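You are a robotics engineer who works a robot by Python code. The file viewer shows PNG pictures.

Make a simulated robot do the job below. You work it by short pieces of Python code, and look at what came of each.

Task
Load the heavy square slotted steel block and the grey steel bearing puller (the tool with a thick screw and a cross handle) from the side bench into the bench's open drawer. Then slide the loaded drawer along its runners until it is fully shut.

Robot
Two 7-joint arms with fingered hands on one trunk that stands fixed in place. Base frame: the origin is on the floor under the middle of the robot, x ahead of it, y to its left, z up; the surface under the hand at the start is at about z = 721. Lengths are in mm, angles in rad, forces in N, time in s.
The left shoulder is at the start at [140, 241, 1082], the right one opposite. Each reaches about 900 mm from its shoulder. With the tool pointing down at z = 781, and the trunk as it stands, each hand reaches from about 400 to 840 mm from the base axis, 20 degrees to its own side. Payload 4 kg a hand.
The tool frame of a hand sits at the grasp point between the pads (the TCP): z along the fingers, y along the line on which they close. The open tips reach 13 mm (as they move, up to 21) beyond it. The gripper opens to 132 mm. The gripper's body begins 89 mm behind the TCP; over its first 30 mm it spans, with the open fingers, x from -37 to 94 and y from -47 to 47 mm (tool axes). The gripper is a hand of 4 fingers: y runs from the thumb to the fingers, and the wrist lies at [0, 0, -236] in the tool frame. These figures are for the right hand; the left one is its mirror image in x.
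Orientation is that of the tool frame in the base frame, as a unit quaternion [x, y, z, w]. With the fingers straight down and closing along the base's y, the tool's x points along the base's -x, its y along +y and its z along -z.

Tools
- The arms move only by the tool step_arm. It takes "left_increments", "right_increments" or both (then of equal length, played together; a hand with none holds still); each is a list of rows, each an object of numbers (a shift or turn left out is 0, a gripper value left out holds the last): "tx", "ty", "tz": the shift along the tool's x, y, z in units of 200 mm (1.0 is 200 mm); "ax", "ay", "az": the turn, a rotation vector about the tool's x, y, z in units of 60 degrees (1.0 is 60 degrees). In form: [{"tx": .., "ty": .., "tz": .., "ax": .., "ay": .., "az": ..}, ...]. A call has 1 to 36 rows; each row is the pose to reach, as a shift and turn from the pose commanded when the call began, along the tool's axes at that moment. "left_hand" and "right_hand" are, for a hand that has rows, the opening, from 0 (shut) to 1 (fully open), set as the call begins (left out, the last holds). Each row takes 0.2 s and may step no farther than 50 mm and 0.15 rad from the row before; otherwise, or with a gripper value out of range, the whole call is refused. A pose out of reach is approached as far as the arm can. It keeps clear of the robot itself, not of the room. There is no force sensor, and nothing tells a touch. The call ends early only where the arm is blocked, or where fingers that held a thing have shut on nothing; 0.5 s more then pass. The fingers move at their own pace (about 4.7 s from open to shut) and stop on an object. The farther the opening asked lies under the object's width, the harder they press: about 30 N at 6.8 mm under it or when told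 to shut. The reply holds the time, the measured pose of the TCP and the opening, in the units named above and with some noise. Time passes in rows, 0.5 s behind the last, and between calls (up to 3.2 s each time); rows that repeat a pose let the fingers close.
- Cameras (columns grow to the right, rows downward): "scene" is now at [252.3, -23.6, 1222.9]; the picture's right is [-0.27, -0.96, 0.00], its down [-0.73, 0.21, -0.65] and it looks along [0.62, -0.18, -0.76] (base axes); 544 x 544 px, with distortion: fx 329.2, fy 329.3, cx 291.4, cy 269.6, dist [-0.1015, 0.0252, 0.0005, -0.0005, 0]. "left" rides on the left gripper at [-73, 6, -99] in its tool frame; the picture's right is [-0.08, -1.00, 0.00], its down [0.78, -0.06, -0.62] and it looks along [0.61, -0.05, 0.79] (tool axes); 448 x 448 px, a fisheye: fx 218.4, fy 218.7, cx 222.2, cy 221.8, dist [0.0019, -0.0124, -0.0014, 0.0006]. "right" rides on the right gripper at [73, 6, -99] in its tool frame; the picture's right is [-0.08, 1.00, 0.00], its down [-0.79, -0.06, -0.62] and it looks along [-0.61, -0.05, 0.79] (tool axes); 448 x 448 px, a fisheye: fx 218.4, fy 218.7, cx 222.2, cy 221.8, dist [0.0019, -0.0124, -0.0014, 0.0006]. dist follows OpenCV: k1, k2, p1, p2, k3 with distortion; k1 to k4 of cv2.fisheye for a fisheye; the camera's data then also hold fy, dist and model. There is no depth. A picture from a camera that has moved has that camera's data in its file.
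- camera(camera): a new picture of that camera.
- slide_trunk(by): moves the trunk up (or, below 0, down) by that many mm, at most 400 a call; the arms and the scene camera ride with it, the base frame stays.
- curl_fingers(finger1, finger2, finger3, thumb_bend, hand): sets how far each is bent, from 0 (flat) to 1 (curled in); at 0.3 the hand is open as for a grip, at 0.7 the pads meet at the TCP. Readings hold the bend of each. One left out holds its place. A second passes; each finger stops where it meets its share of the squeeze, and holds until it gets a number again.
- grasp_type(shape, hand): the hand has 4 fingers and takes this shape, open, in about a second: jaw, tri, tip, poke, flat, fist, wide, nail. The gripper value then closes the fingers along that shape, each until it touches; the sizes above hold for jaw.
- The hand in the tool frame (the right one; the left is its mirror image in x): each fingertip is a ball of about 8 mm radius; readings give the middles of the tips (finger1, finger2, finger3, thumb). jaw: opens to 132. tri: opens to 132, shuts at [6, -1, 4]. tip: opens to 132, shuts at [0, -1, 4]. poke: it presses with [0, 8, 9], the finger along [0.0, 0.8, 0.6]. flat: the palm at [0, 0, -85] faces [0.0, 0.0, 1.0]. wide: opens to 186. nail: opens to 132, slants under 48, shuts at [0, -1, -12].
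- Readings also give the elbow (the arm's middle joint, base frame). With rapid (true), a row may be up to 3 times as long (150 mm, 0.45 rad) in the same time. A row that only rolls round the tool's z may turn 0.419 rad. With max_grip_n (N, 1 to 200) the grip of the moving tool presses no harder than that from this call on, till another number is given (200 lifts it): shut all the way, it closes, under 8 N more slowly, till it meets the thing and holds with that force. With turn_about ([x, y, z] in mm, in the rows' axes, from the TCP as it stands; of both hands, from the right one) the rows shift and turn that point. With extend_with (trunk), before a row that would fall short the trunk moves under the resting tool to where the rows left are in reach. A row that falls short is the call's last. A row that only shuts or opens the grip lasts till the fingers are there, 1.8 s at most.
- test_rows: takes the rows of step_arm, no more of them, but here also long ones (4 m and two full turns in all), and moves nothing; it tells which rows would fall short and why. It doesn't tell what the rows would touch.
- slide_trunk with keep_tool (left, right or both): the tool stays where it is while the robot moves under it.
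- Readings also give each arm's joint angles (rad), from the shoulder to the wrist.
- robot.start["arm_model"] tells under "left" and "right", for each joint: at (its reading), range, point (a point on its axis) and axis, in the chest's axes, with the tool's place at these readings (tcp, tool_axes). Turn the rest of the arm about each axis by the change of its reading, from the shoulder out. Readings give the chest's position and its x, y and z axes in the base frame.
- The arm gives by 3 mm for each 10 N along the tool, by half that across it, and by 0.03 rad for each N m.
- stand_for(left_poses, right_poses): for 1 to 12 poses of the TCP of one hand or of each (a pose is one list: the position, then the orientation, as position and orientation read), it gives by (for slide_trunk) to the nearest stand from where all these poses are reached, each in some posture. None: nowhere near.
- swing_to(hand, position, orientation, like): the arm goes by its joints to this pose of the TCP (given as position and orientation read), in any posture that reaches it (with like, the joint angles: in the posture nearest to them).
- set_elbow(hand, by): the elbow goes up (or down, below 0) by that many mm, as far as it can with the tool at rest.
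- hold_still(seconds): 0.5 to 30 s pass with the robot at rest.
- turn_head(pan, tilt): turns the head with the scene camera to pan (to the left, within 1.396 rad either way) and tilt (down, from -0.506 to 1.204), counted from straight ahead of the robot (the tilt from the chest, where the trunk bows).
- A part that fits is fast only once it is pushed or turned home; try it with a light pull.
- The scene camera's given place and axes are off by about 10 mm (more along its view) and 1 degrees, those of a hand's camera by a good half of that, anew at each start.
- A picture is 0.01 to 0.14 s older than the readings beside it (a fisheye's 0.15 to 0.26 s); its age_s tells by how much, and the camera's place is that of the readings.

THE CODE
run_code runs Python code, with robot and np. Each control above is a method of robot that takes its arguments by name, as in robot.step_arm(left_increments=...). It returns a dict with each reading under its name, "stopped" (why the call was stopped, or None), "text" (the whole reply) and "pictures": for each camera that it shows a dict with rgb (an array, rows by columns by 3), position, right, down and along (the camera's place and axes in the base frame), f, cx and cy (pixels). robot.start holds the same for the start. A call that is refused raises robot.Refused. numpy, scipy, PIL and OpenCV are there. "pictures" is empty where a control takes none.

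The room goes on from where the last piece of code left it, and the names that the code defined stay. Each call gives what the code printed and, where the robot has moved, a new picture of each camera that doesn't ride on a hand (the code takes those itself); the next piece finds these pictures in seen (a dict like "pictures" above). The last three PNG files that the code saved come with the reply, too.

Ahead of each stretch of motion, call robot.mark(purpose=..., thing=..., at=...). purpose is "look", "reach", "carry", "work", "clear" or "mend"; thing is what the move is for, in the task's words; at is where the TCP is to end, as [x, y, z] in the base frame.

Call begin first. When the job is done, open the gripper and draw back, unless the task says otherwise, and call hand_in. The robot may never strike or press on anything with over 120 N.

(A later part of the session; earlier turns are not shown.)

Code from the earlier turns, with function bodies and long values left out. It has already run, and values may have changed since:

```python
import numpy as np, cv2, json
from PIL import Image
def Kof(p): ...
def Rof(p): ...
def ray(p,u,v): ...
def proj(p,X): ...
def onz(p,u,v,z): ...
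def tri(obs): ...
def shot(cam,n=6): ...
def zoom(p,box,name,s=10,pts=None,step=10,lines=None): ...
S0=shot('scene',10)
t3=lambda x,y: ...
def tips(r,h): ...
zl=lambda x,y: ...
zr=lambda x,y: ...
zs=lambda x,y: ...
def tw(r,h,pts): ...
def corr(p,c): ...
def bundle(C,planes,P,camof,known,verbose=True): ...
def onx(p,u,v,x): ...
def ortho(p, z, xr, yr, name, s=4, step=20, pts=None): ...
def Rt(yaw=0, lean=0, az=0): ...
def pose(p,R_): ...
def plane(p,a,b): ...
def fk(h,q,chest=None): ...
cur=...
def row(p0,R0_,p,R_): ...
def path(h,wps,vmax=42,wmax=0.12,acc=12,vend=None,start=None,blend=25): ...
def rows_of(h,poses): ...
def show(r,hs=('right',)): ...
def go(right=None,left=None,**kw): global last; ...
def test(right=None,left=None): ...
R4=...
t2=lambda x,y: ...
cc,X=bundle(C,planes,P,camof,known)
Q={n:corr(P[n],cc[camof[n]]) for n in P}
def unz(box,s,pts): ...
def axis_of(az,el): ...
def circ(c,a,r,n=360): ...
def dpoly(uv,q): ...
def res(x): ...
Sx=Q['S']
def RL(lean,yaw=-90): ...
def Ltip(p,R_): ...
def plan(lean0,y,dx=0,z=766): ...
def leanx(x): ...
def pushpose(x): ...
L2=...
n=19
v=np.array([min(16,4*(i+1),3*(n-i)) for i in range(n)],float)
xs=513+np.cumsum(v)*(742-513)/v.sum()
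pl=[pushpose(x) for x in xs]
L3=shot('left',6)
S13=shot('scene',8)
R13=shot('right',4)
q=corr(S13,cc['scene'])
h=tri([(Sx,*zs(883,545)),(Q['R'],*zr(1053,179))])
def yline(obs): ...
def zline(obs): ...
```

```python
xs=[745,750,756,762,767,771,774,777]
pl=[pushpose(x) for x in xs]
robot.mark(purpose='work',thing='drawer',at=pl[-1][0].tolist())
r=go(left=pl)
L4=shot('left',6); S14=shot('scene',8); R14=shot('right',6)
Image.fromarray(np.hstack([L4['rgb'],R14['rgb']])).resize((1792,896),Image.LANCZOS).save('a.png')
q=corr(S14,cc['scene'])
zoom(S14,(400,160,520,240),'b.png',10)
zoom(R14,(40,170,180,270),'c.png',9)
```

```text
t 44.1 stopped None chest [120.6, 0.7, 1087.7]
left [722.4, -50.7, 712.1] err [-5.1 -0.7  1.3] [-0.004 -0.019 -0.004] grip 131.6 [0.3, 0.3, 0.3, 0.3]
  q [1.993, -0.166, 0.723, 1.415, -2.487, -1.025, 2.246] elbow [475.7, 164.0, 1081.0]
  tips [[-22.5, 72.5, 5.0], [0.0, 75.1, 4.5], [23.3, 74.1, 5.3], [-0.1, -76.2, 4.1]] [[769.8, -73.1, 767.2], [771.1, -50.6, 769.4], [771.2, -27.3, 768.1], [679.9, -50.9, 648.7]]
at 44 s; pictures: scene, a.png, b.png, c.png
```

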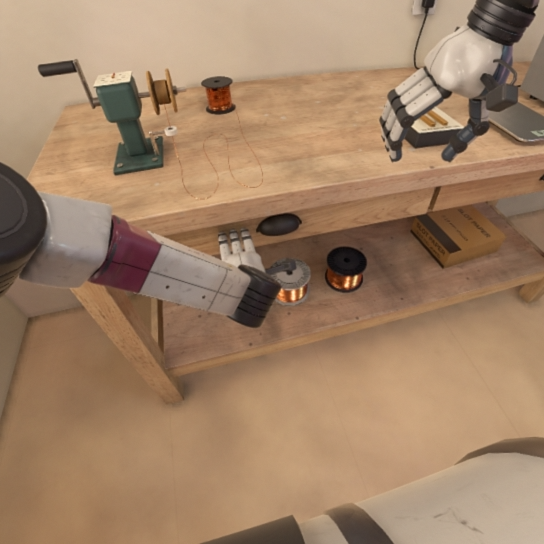

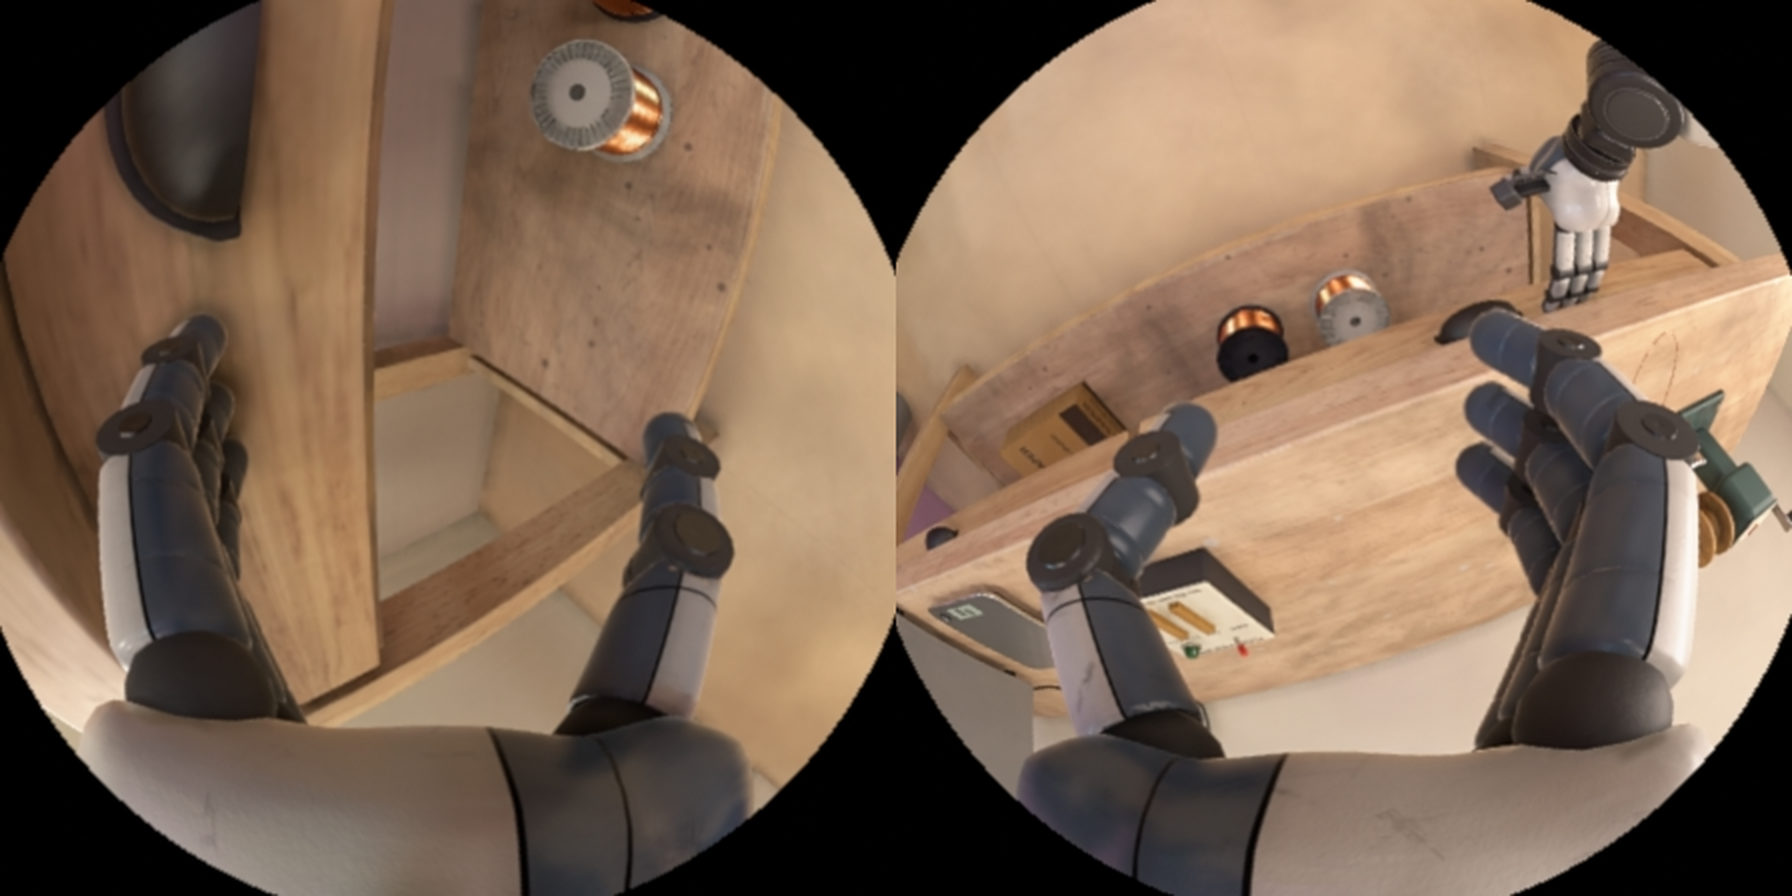

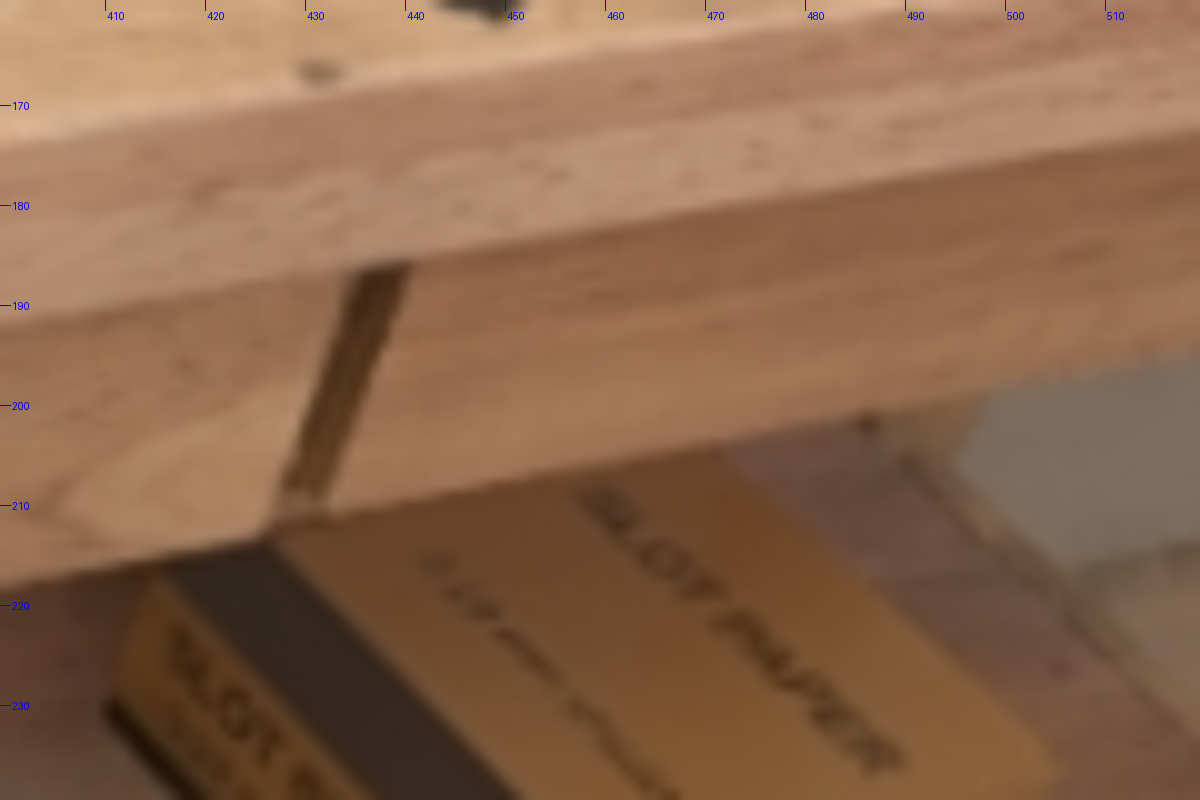

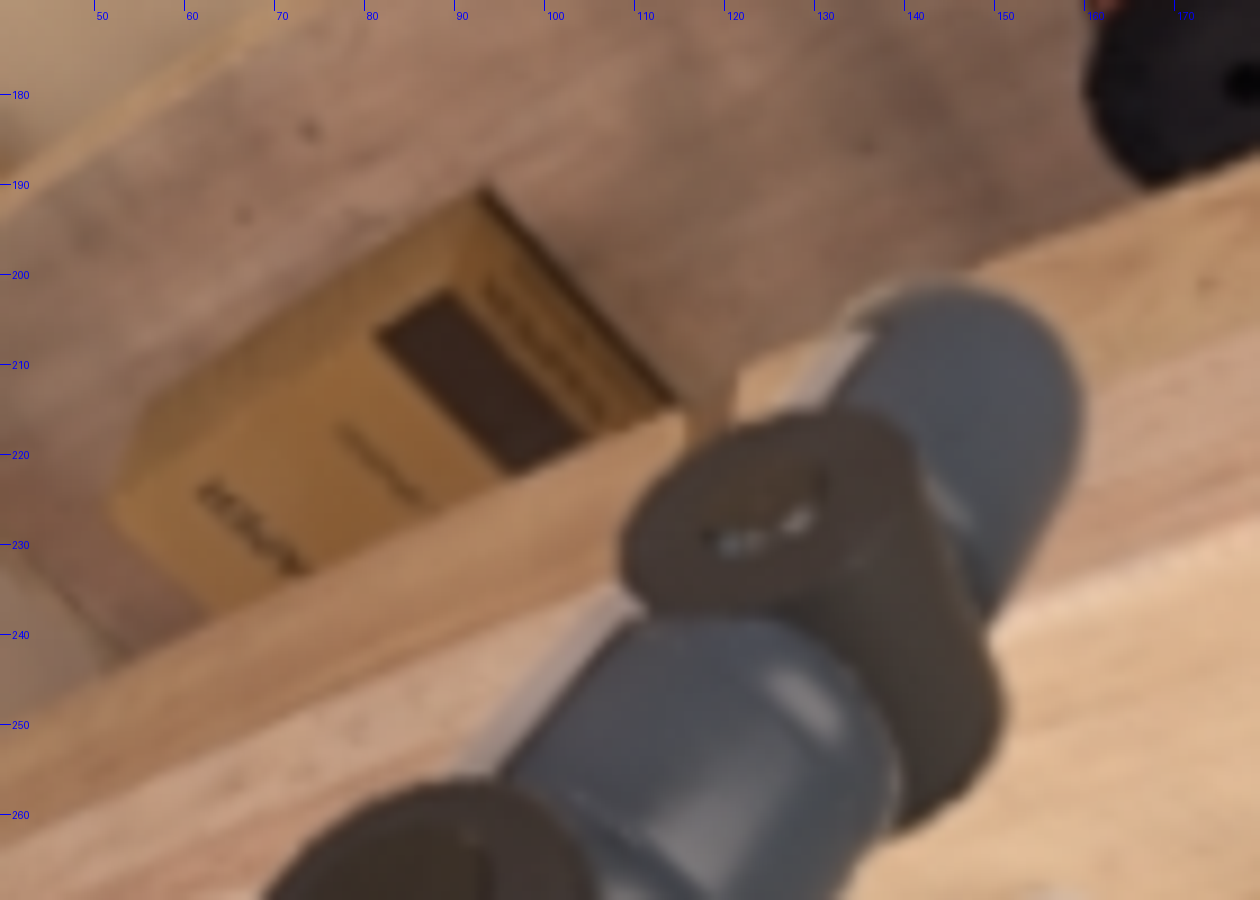

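```python
xs=[780,783,786]
pl=[pushpose(x) for x in xs]
robot.mark(purpose='work',thing='drawer',at=pl[-1][0].tolist())
r=go(left=pl)
L5=shot('left',6); S15=shot('scene',8); R15=shot('right',6)
Image.fromarray(np.hstack([L4['rgb'],L5['rgb']])).resize((1792,896),Image.LANCZOS).save('a.png')
zoom(S15,(400,160,520,240),'b.png',10)
zoom(R15,(40,170,180,270),'c.png',9)
```

```text
t 45.3 stopped None chest [118.2, 0.2, 1089.2]
left [728.1, -52.7, 713.5] err [-8.4 -2.7  2.7] [-0.015 -0.044  0.004] grip 131.6 [0.31, 0.31, 0.31, 0.3]
  q [1.983, -0.171, 0.719, 1.395, -2.505, -1.025, 2.262] elbow [473.2, 165.4, 1075.8]
  tips [[-23.4, 71.7, 6.3], [-0.3, 71.3, 5.8], [23.4, 72.0, 5.6], [-0.1, -76.2, 4.1]] [[774.9, -75.1, 768.6], [774.2, -52.0, 768.2], [774.3, -28.3, 768.6], [687.2, -53.9, 649.1]]
at 45 s; pictures: scene, a.png, b.png, c.png
```

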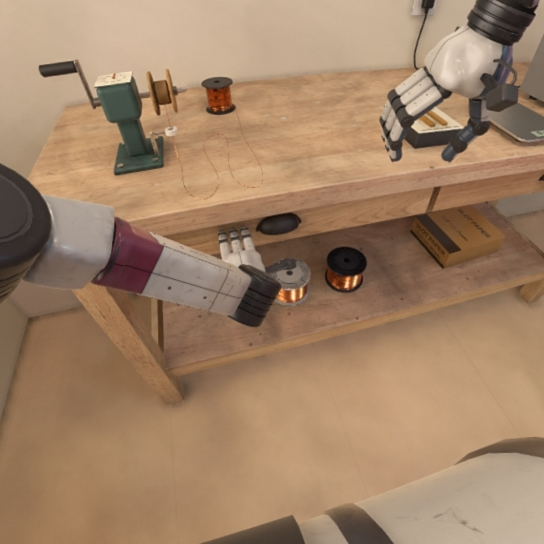

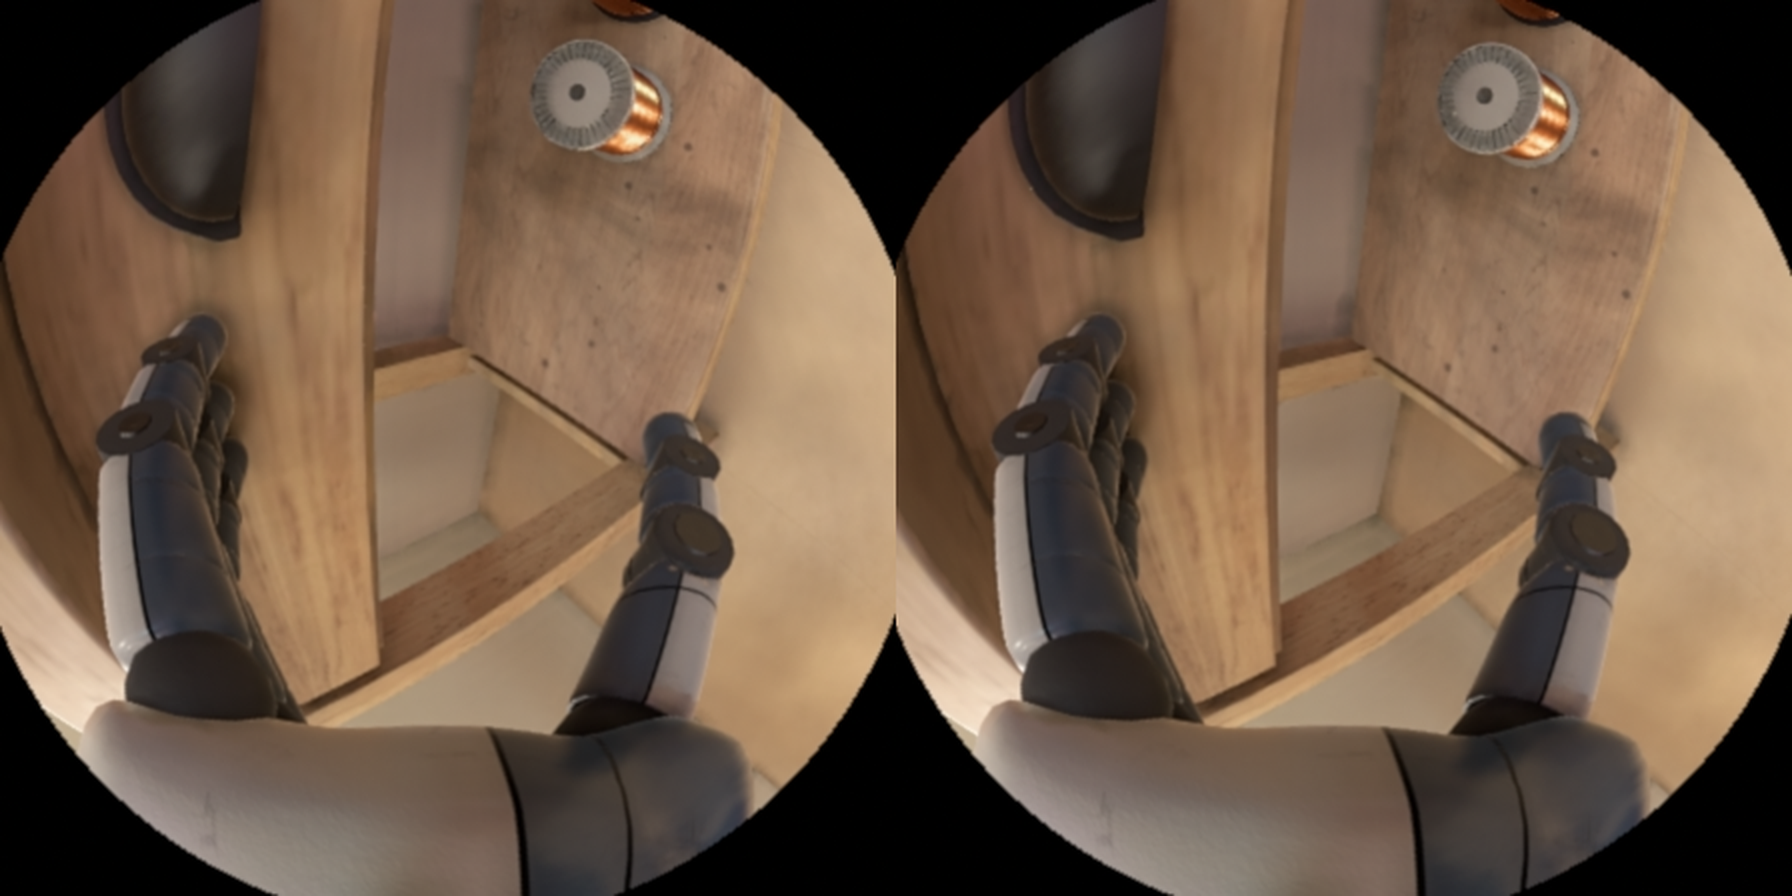

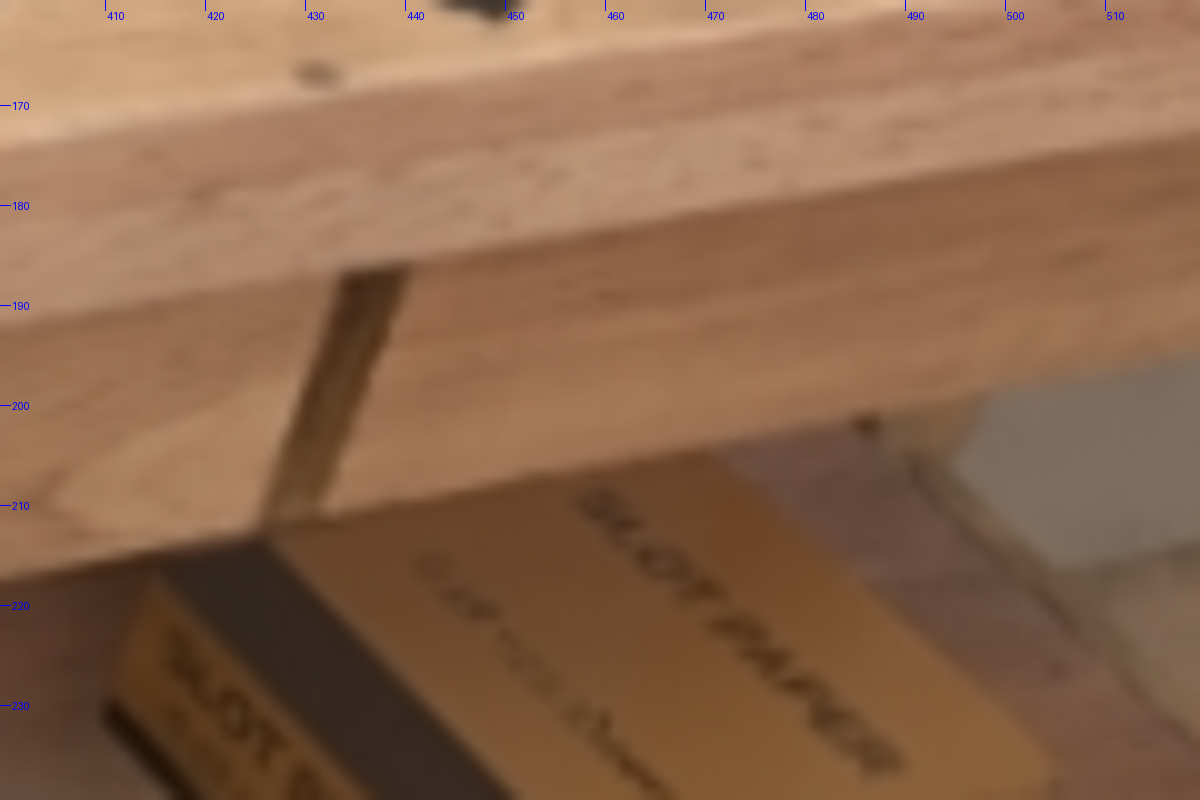

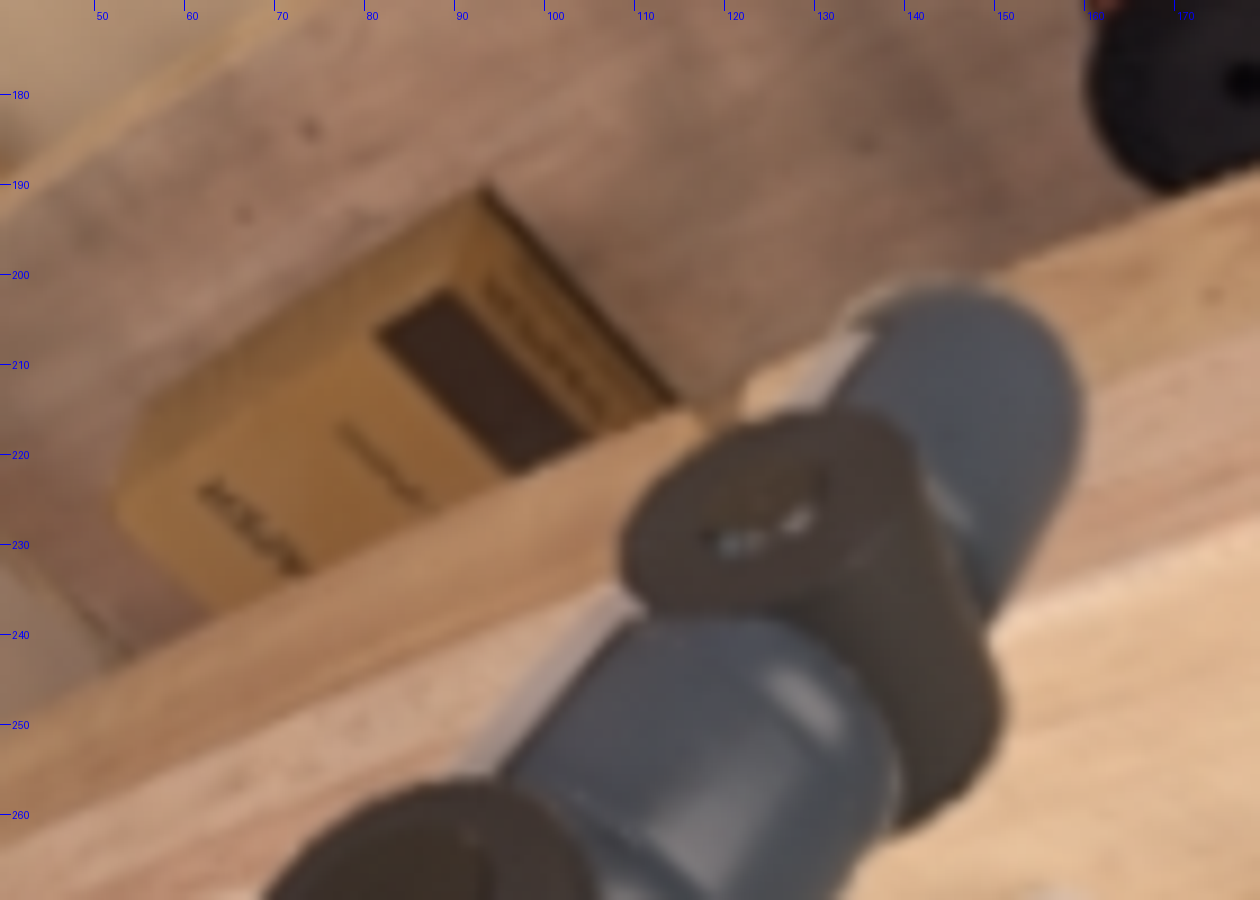

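```python
pl=path('left',[Ltip([715,-50,766],RL(52)),Ltip([610,-10,800],RL(45))],vmax=40,acc=12,vend=12,blend=30)
if test(left=pl):
    robot.mark(purpose='clear',thing='drawer',at=pl[-1][0].tolist())
    r=go(left=pl,right=[cur['right']],right_hand=1.0)
S16=shot('scene',8)
zoom(S16,(400,160,520,240),'b.png',10)
Image.fromarray(np.hstack([S0['rgb'][:340],S16['rgb'][:340]])).resize((1958,612),Image.LANCZOS).save('a.png')
Image.fromarray(shot('left',4)['rgb']).resize((1120,1120),Image.LANCZOS).save('c.png')
```

```text
every row is in reach
left fingertips at the last pose, as now bent (base frame): [[610.0, -33.0, 798.0], [610.0, -10.0, 798.0], [610.0, 13.0, 798.0], [503.0, -10.0, 694.0]]
t 47.4 stopped None chest [120.5, -0.5, 1088.6]
right [600.1, -318.0, 1010.8] err [0.1 2.  0.8] [ 0.002 -0.004 -0.001] grip 131.0 [0.3, 0.3, 0.3, 0.31]
  q [2.679, 1.054, 1.054, 1.775, 1.983, 1.408, 2.402] elbow [289.1, -527.1, 1199.7]
  tips [[23.1, 73.6, 5.1], [0.0, 74.3, 5.3], [-22.7, 74.2, 5.5], [-0.2, -74.7, 2.4]] [[591.4, -241.5, 1018.1], [614.0, -245.5, 1021.2], [636.0, -250.3, 1024.0], [587.7, -389.5, 992.9]]
left [555.3, -10.0, 749.7] err [ 1.2  0.  -1.5] [ 0.005 -0.    -0.001] grip 131.9 [0.3, 0.3, 0.3, 0.3]
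  q [2.169, -0.065, 0.827, 2.072, -2.403, -1.33, 2.452] elbow [474.7, 196.8, 1142.7]
  tips [[-22.9, 73.4, 5.6], [-0.1, 74.1, 5.7], [22.7, 74.0, 5.0], [-0.1, -76.2, 4.1]] [[611.1, -33.2, 797.5], [611.7, -10.4, 798.1], [611.2, 12.4, 798.6], [504.3, -9.8, 692.9]]
at 47 s; pictures: scene, b.png, a.png, c.png
```

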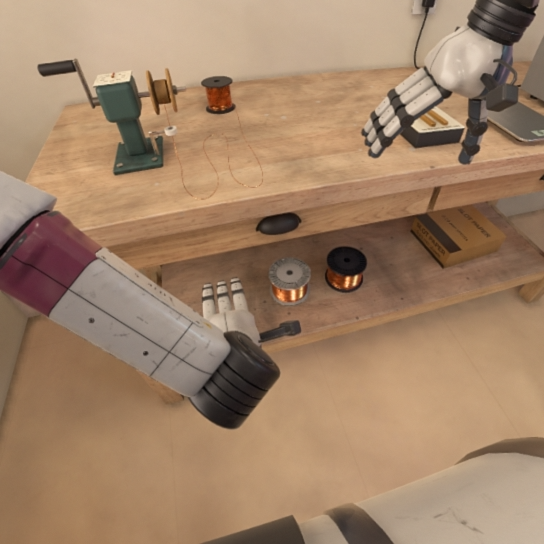

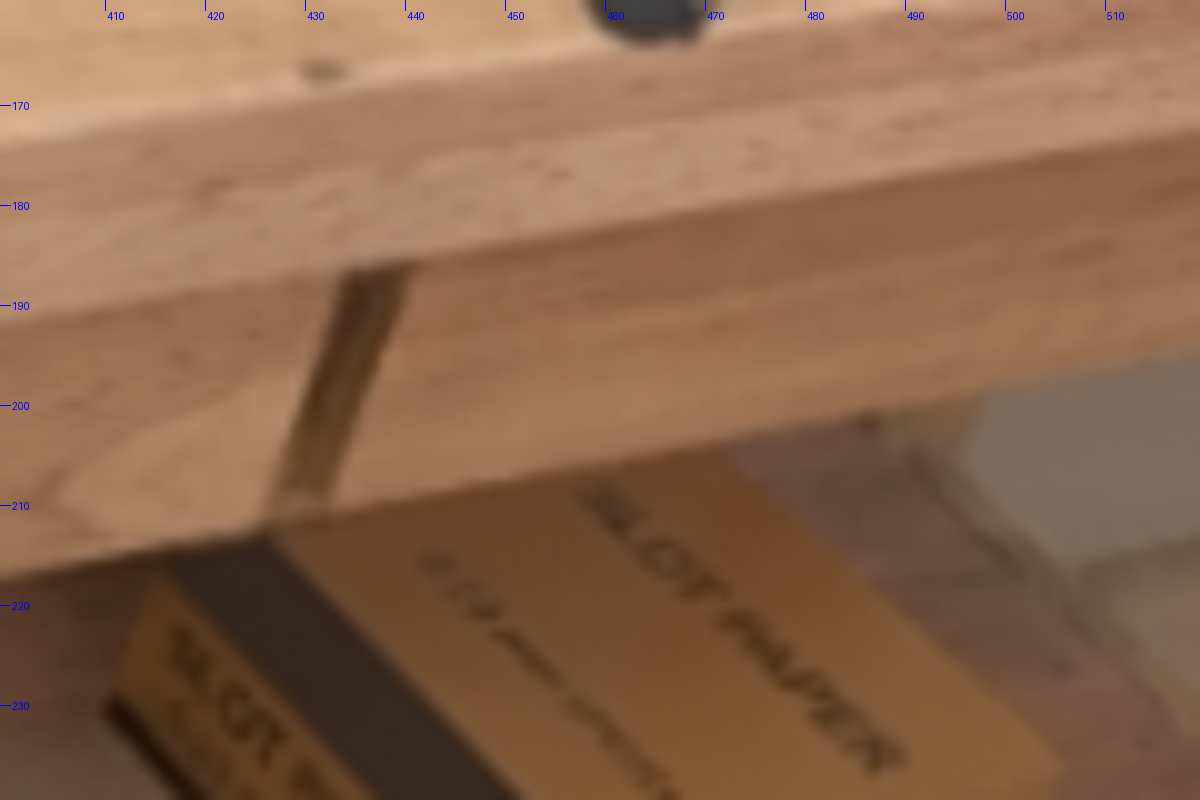

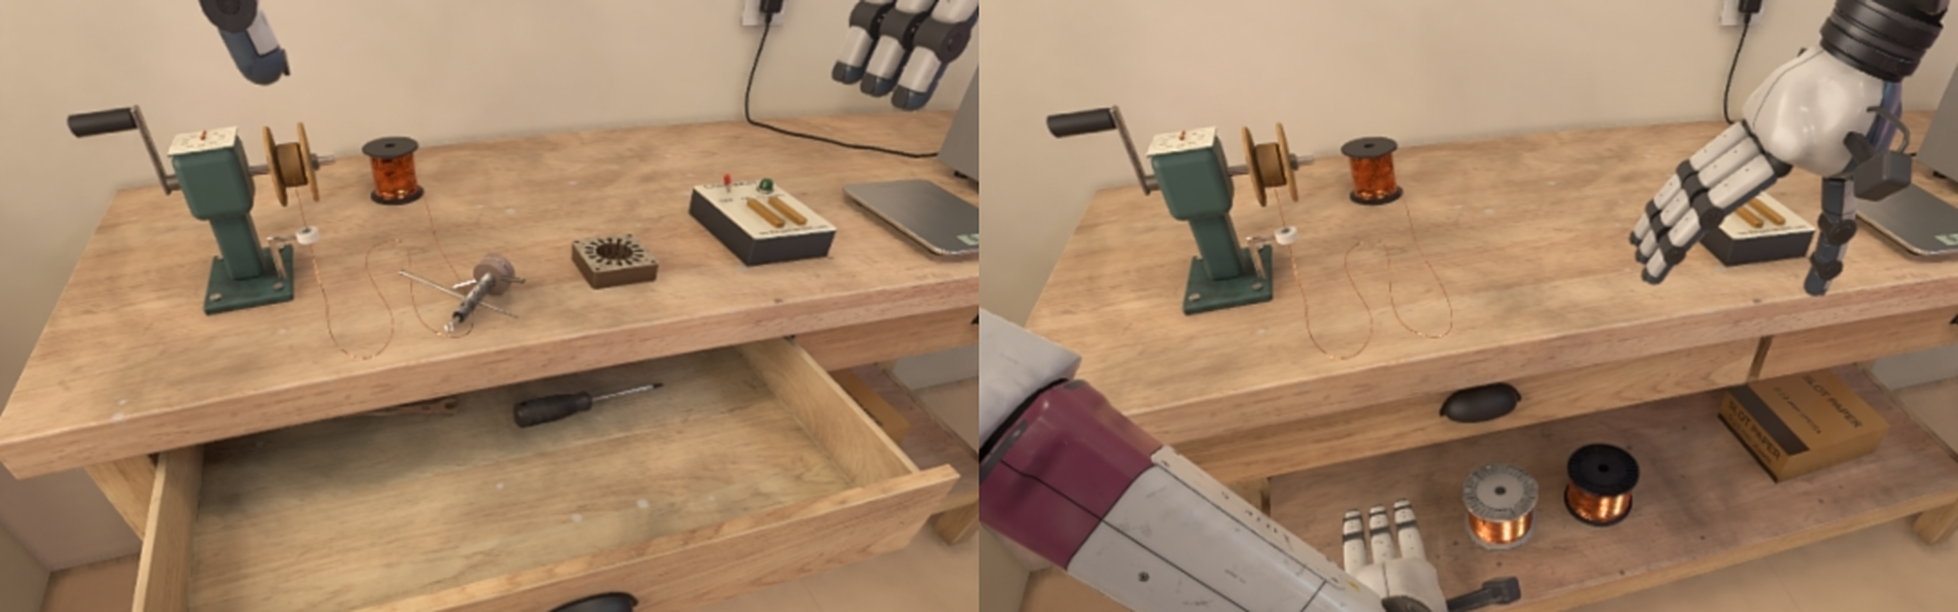

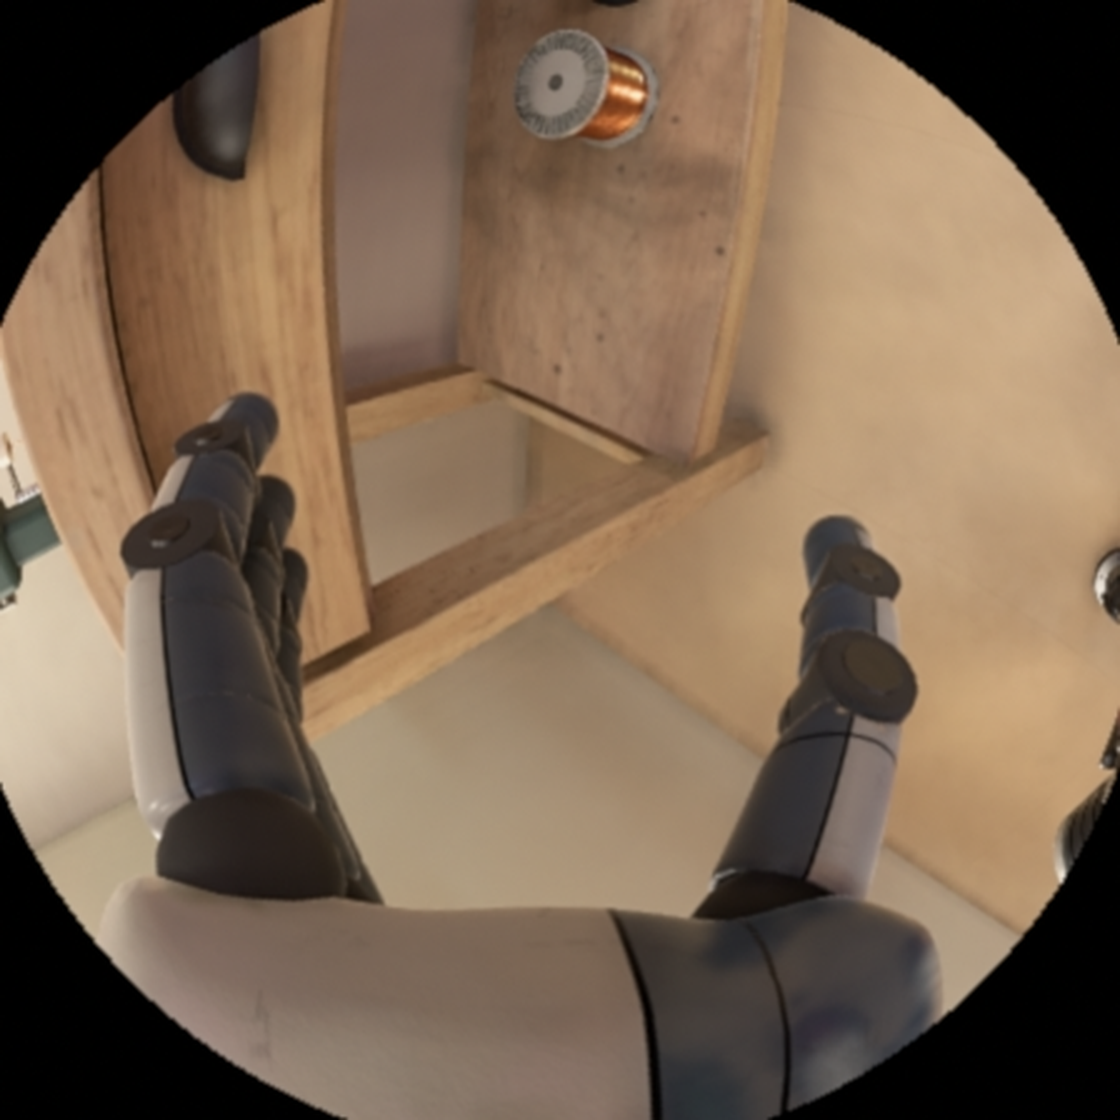

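Request:
hand_in()

```text
Handed in.
```

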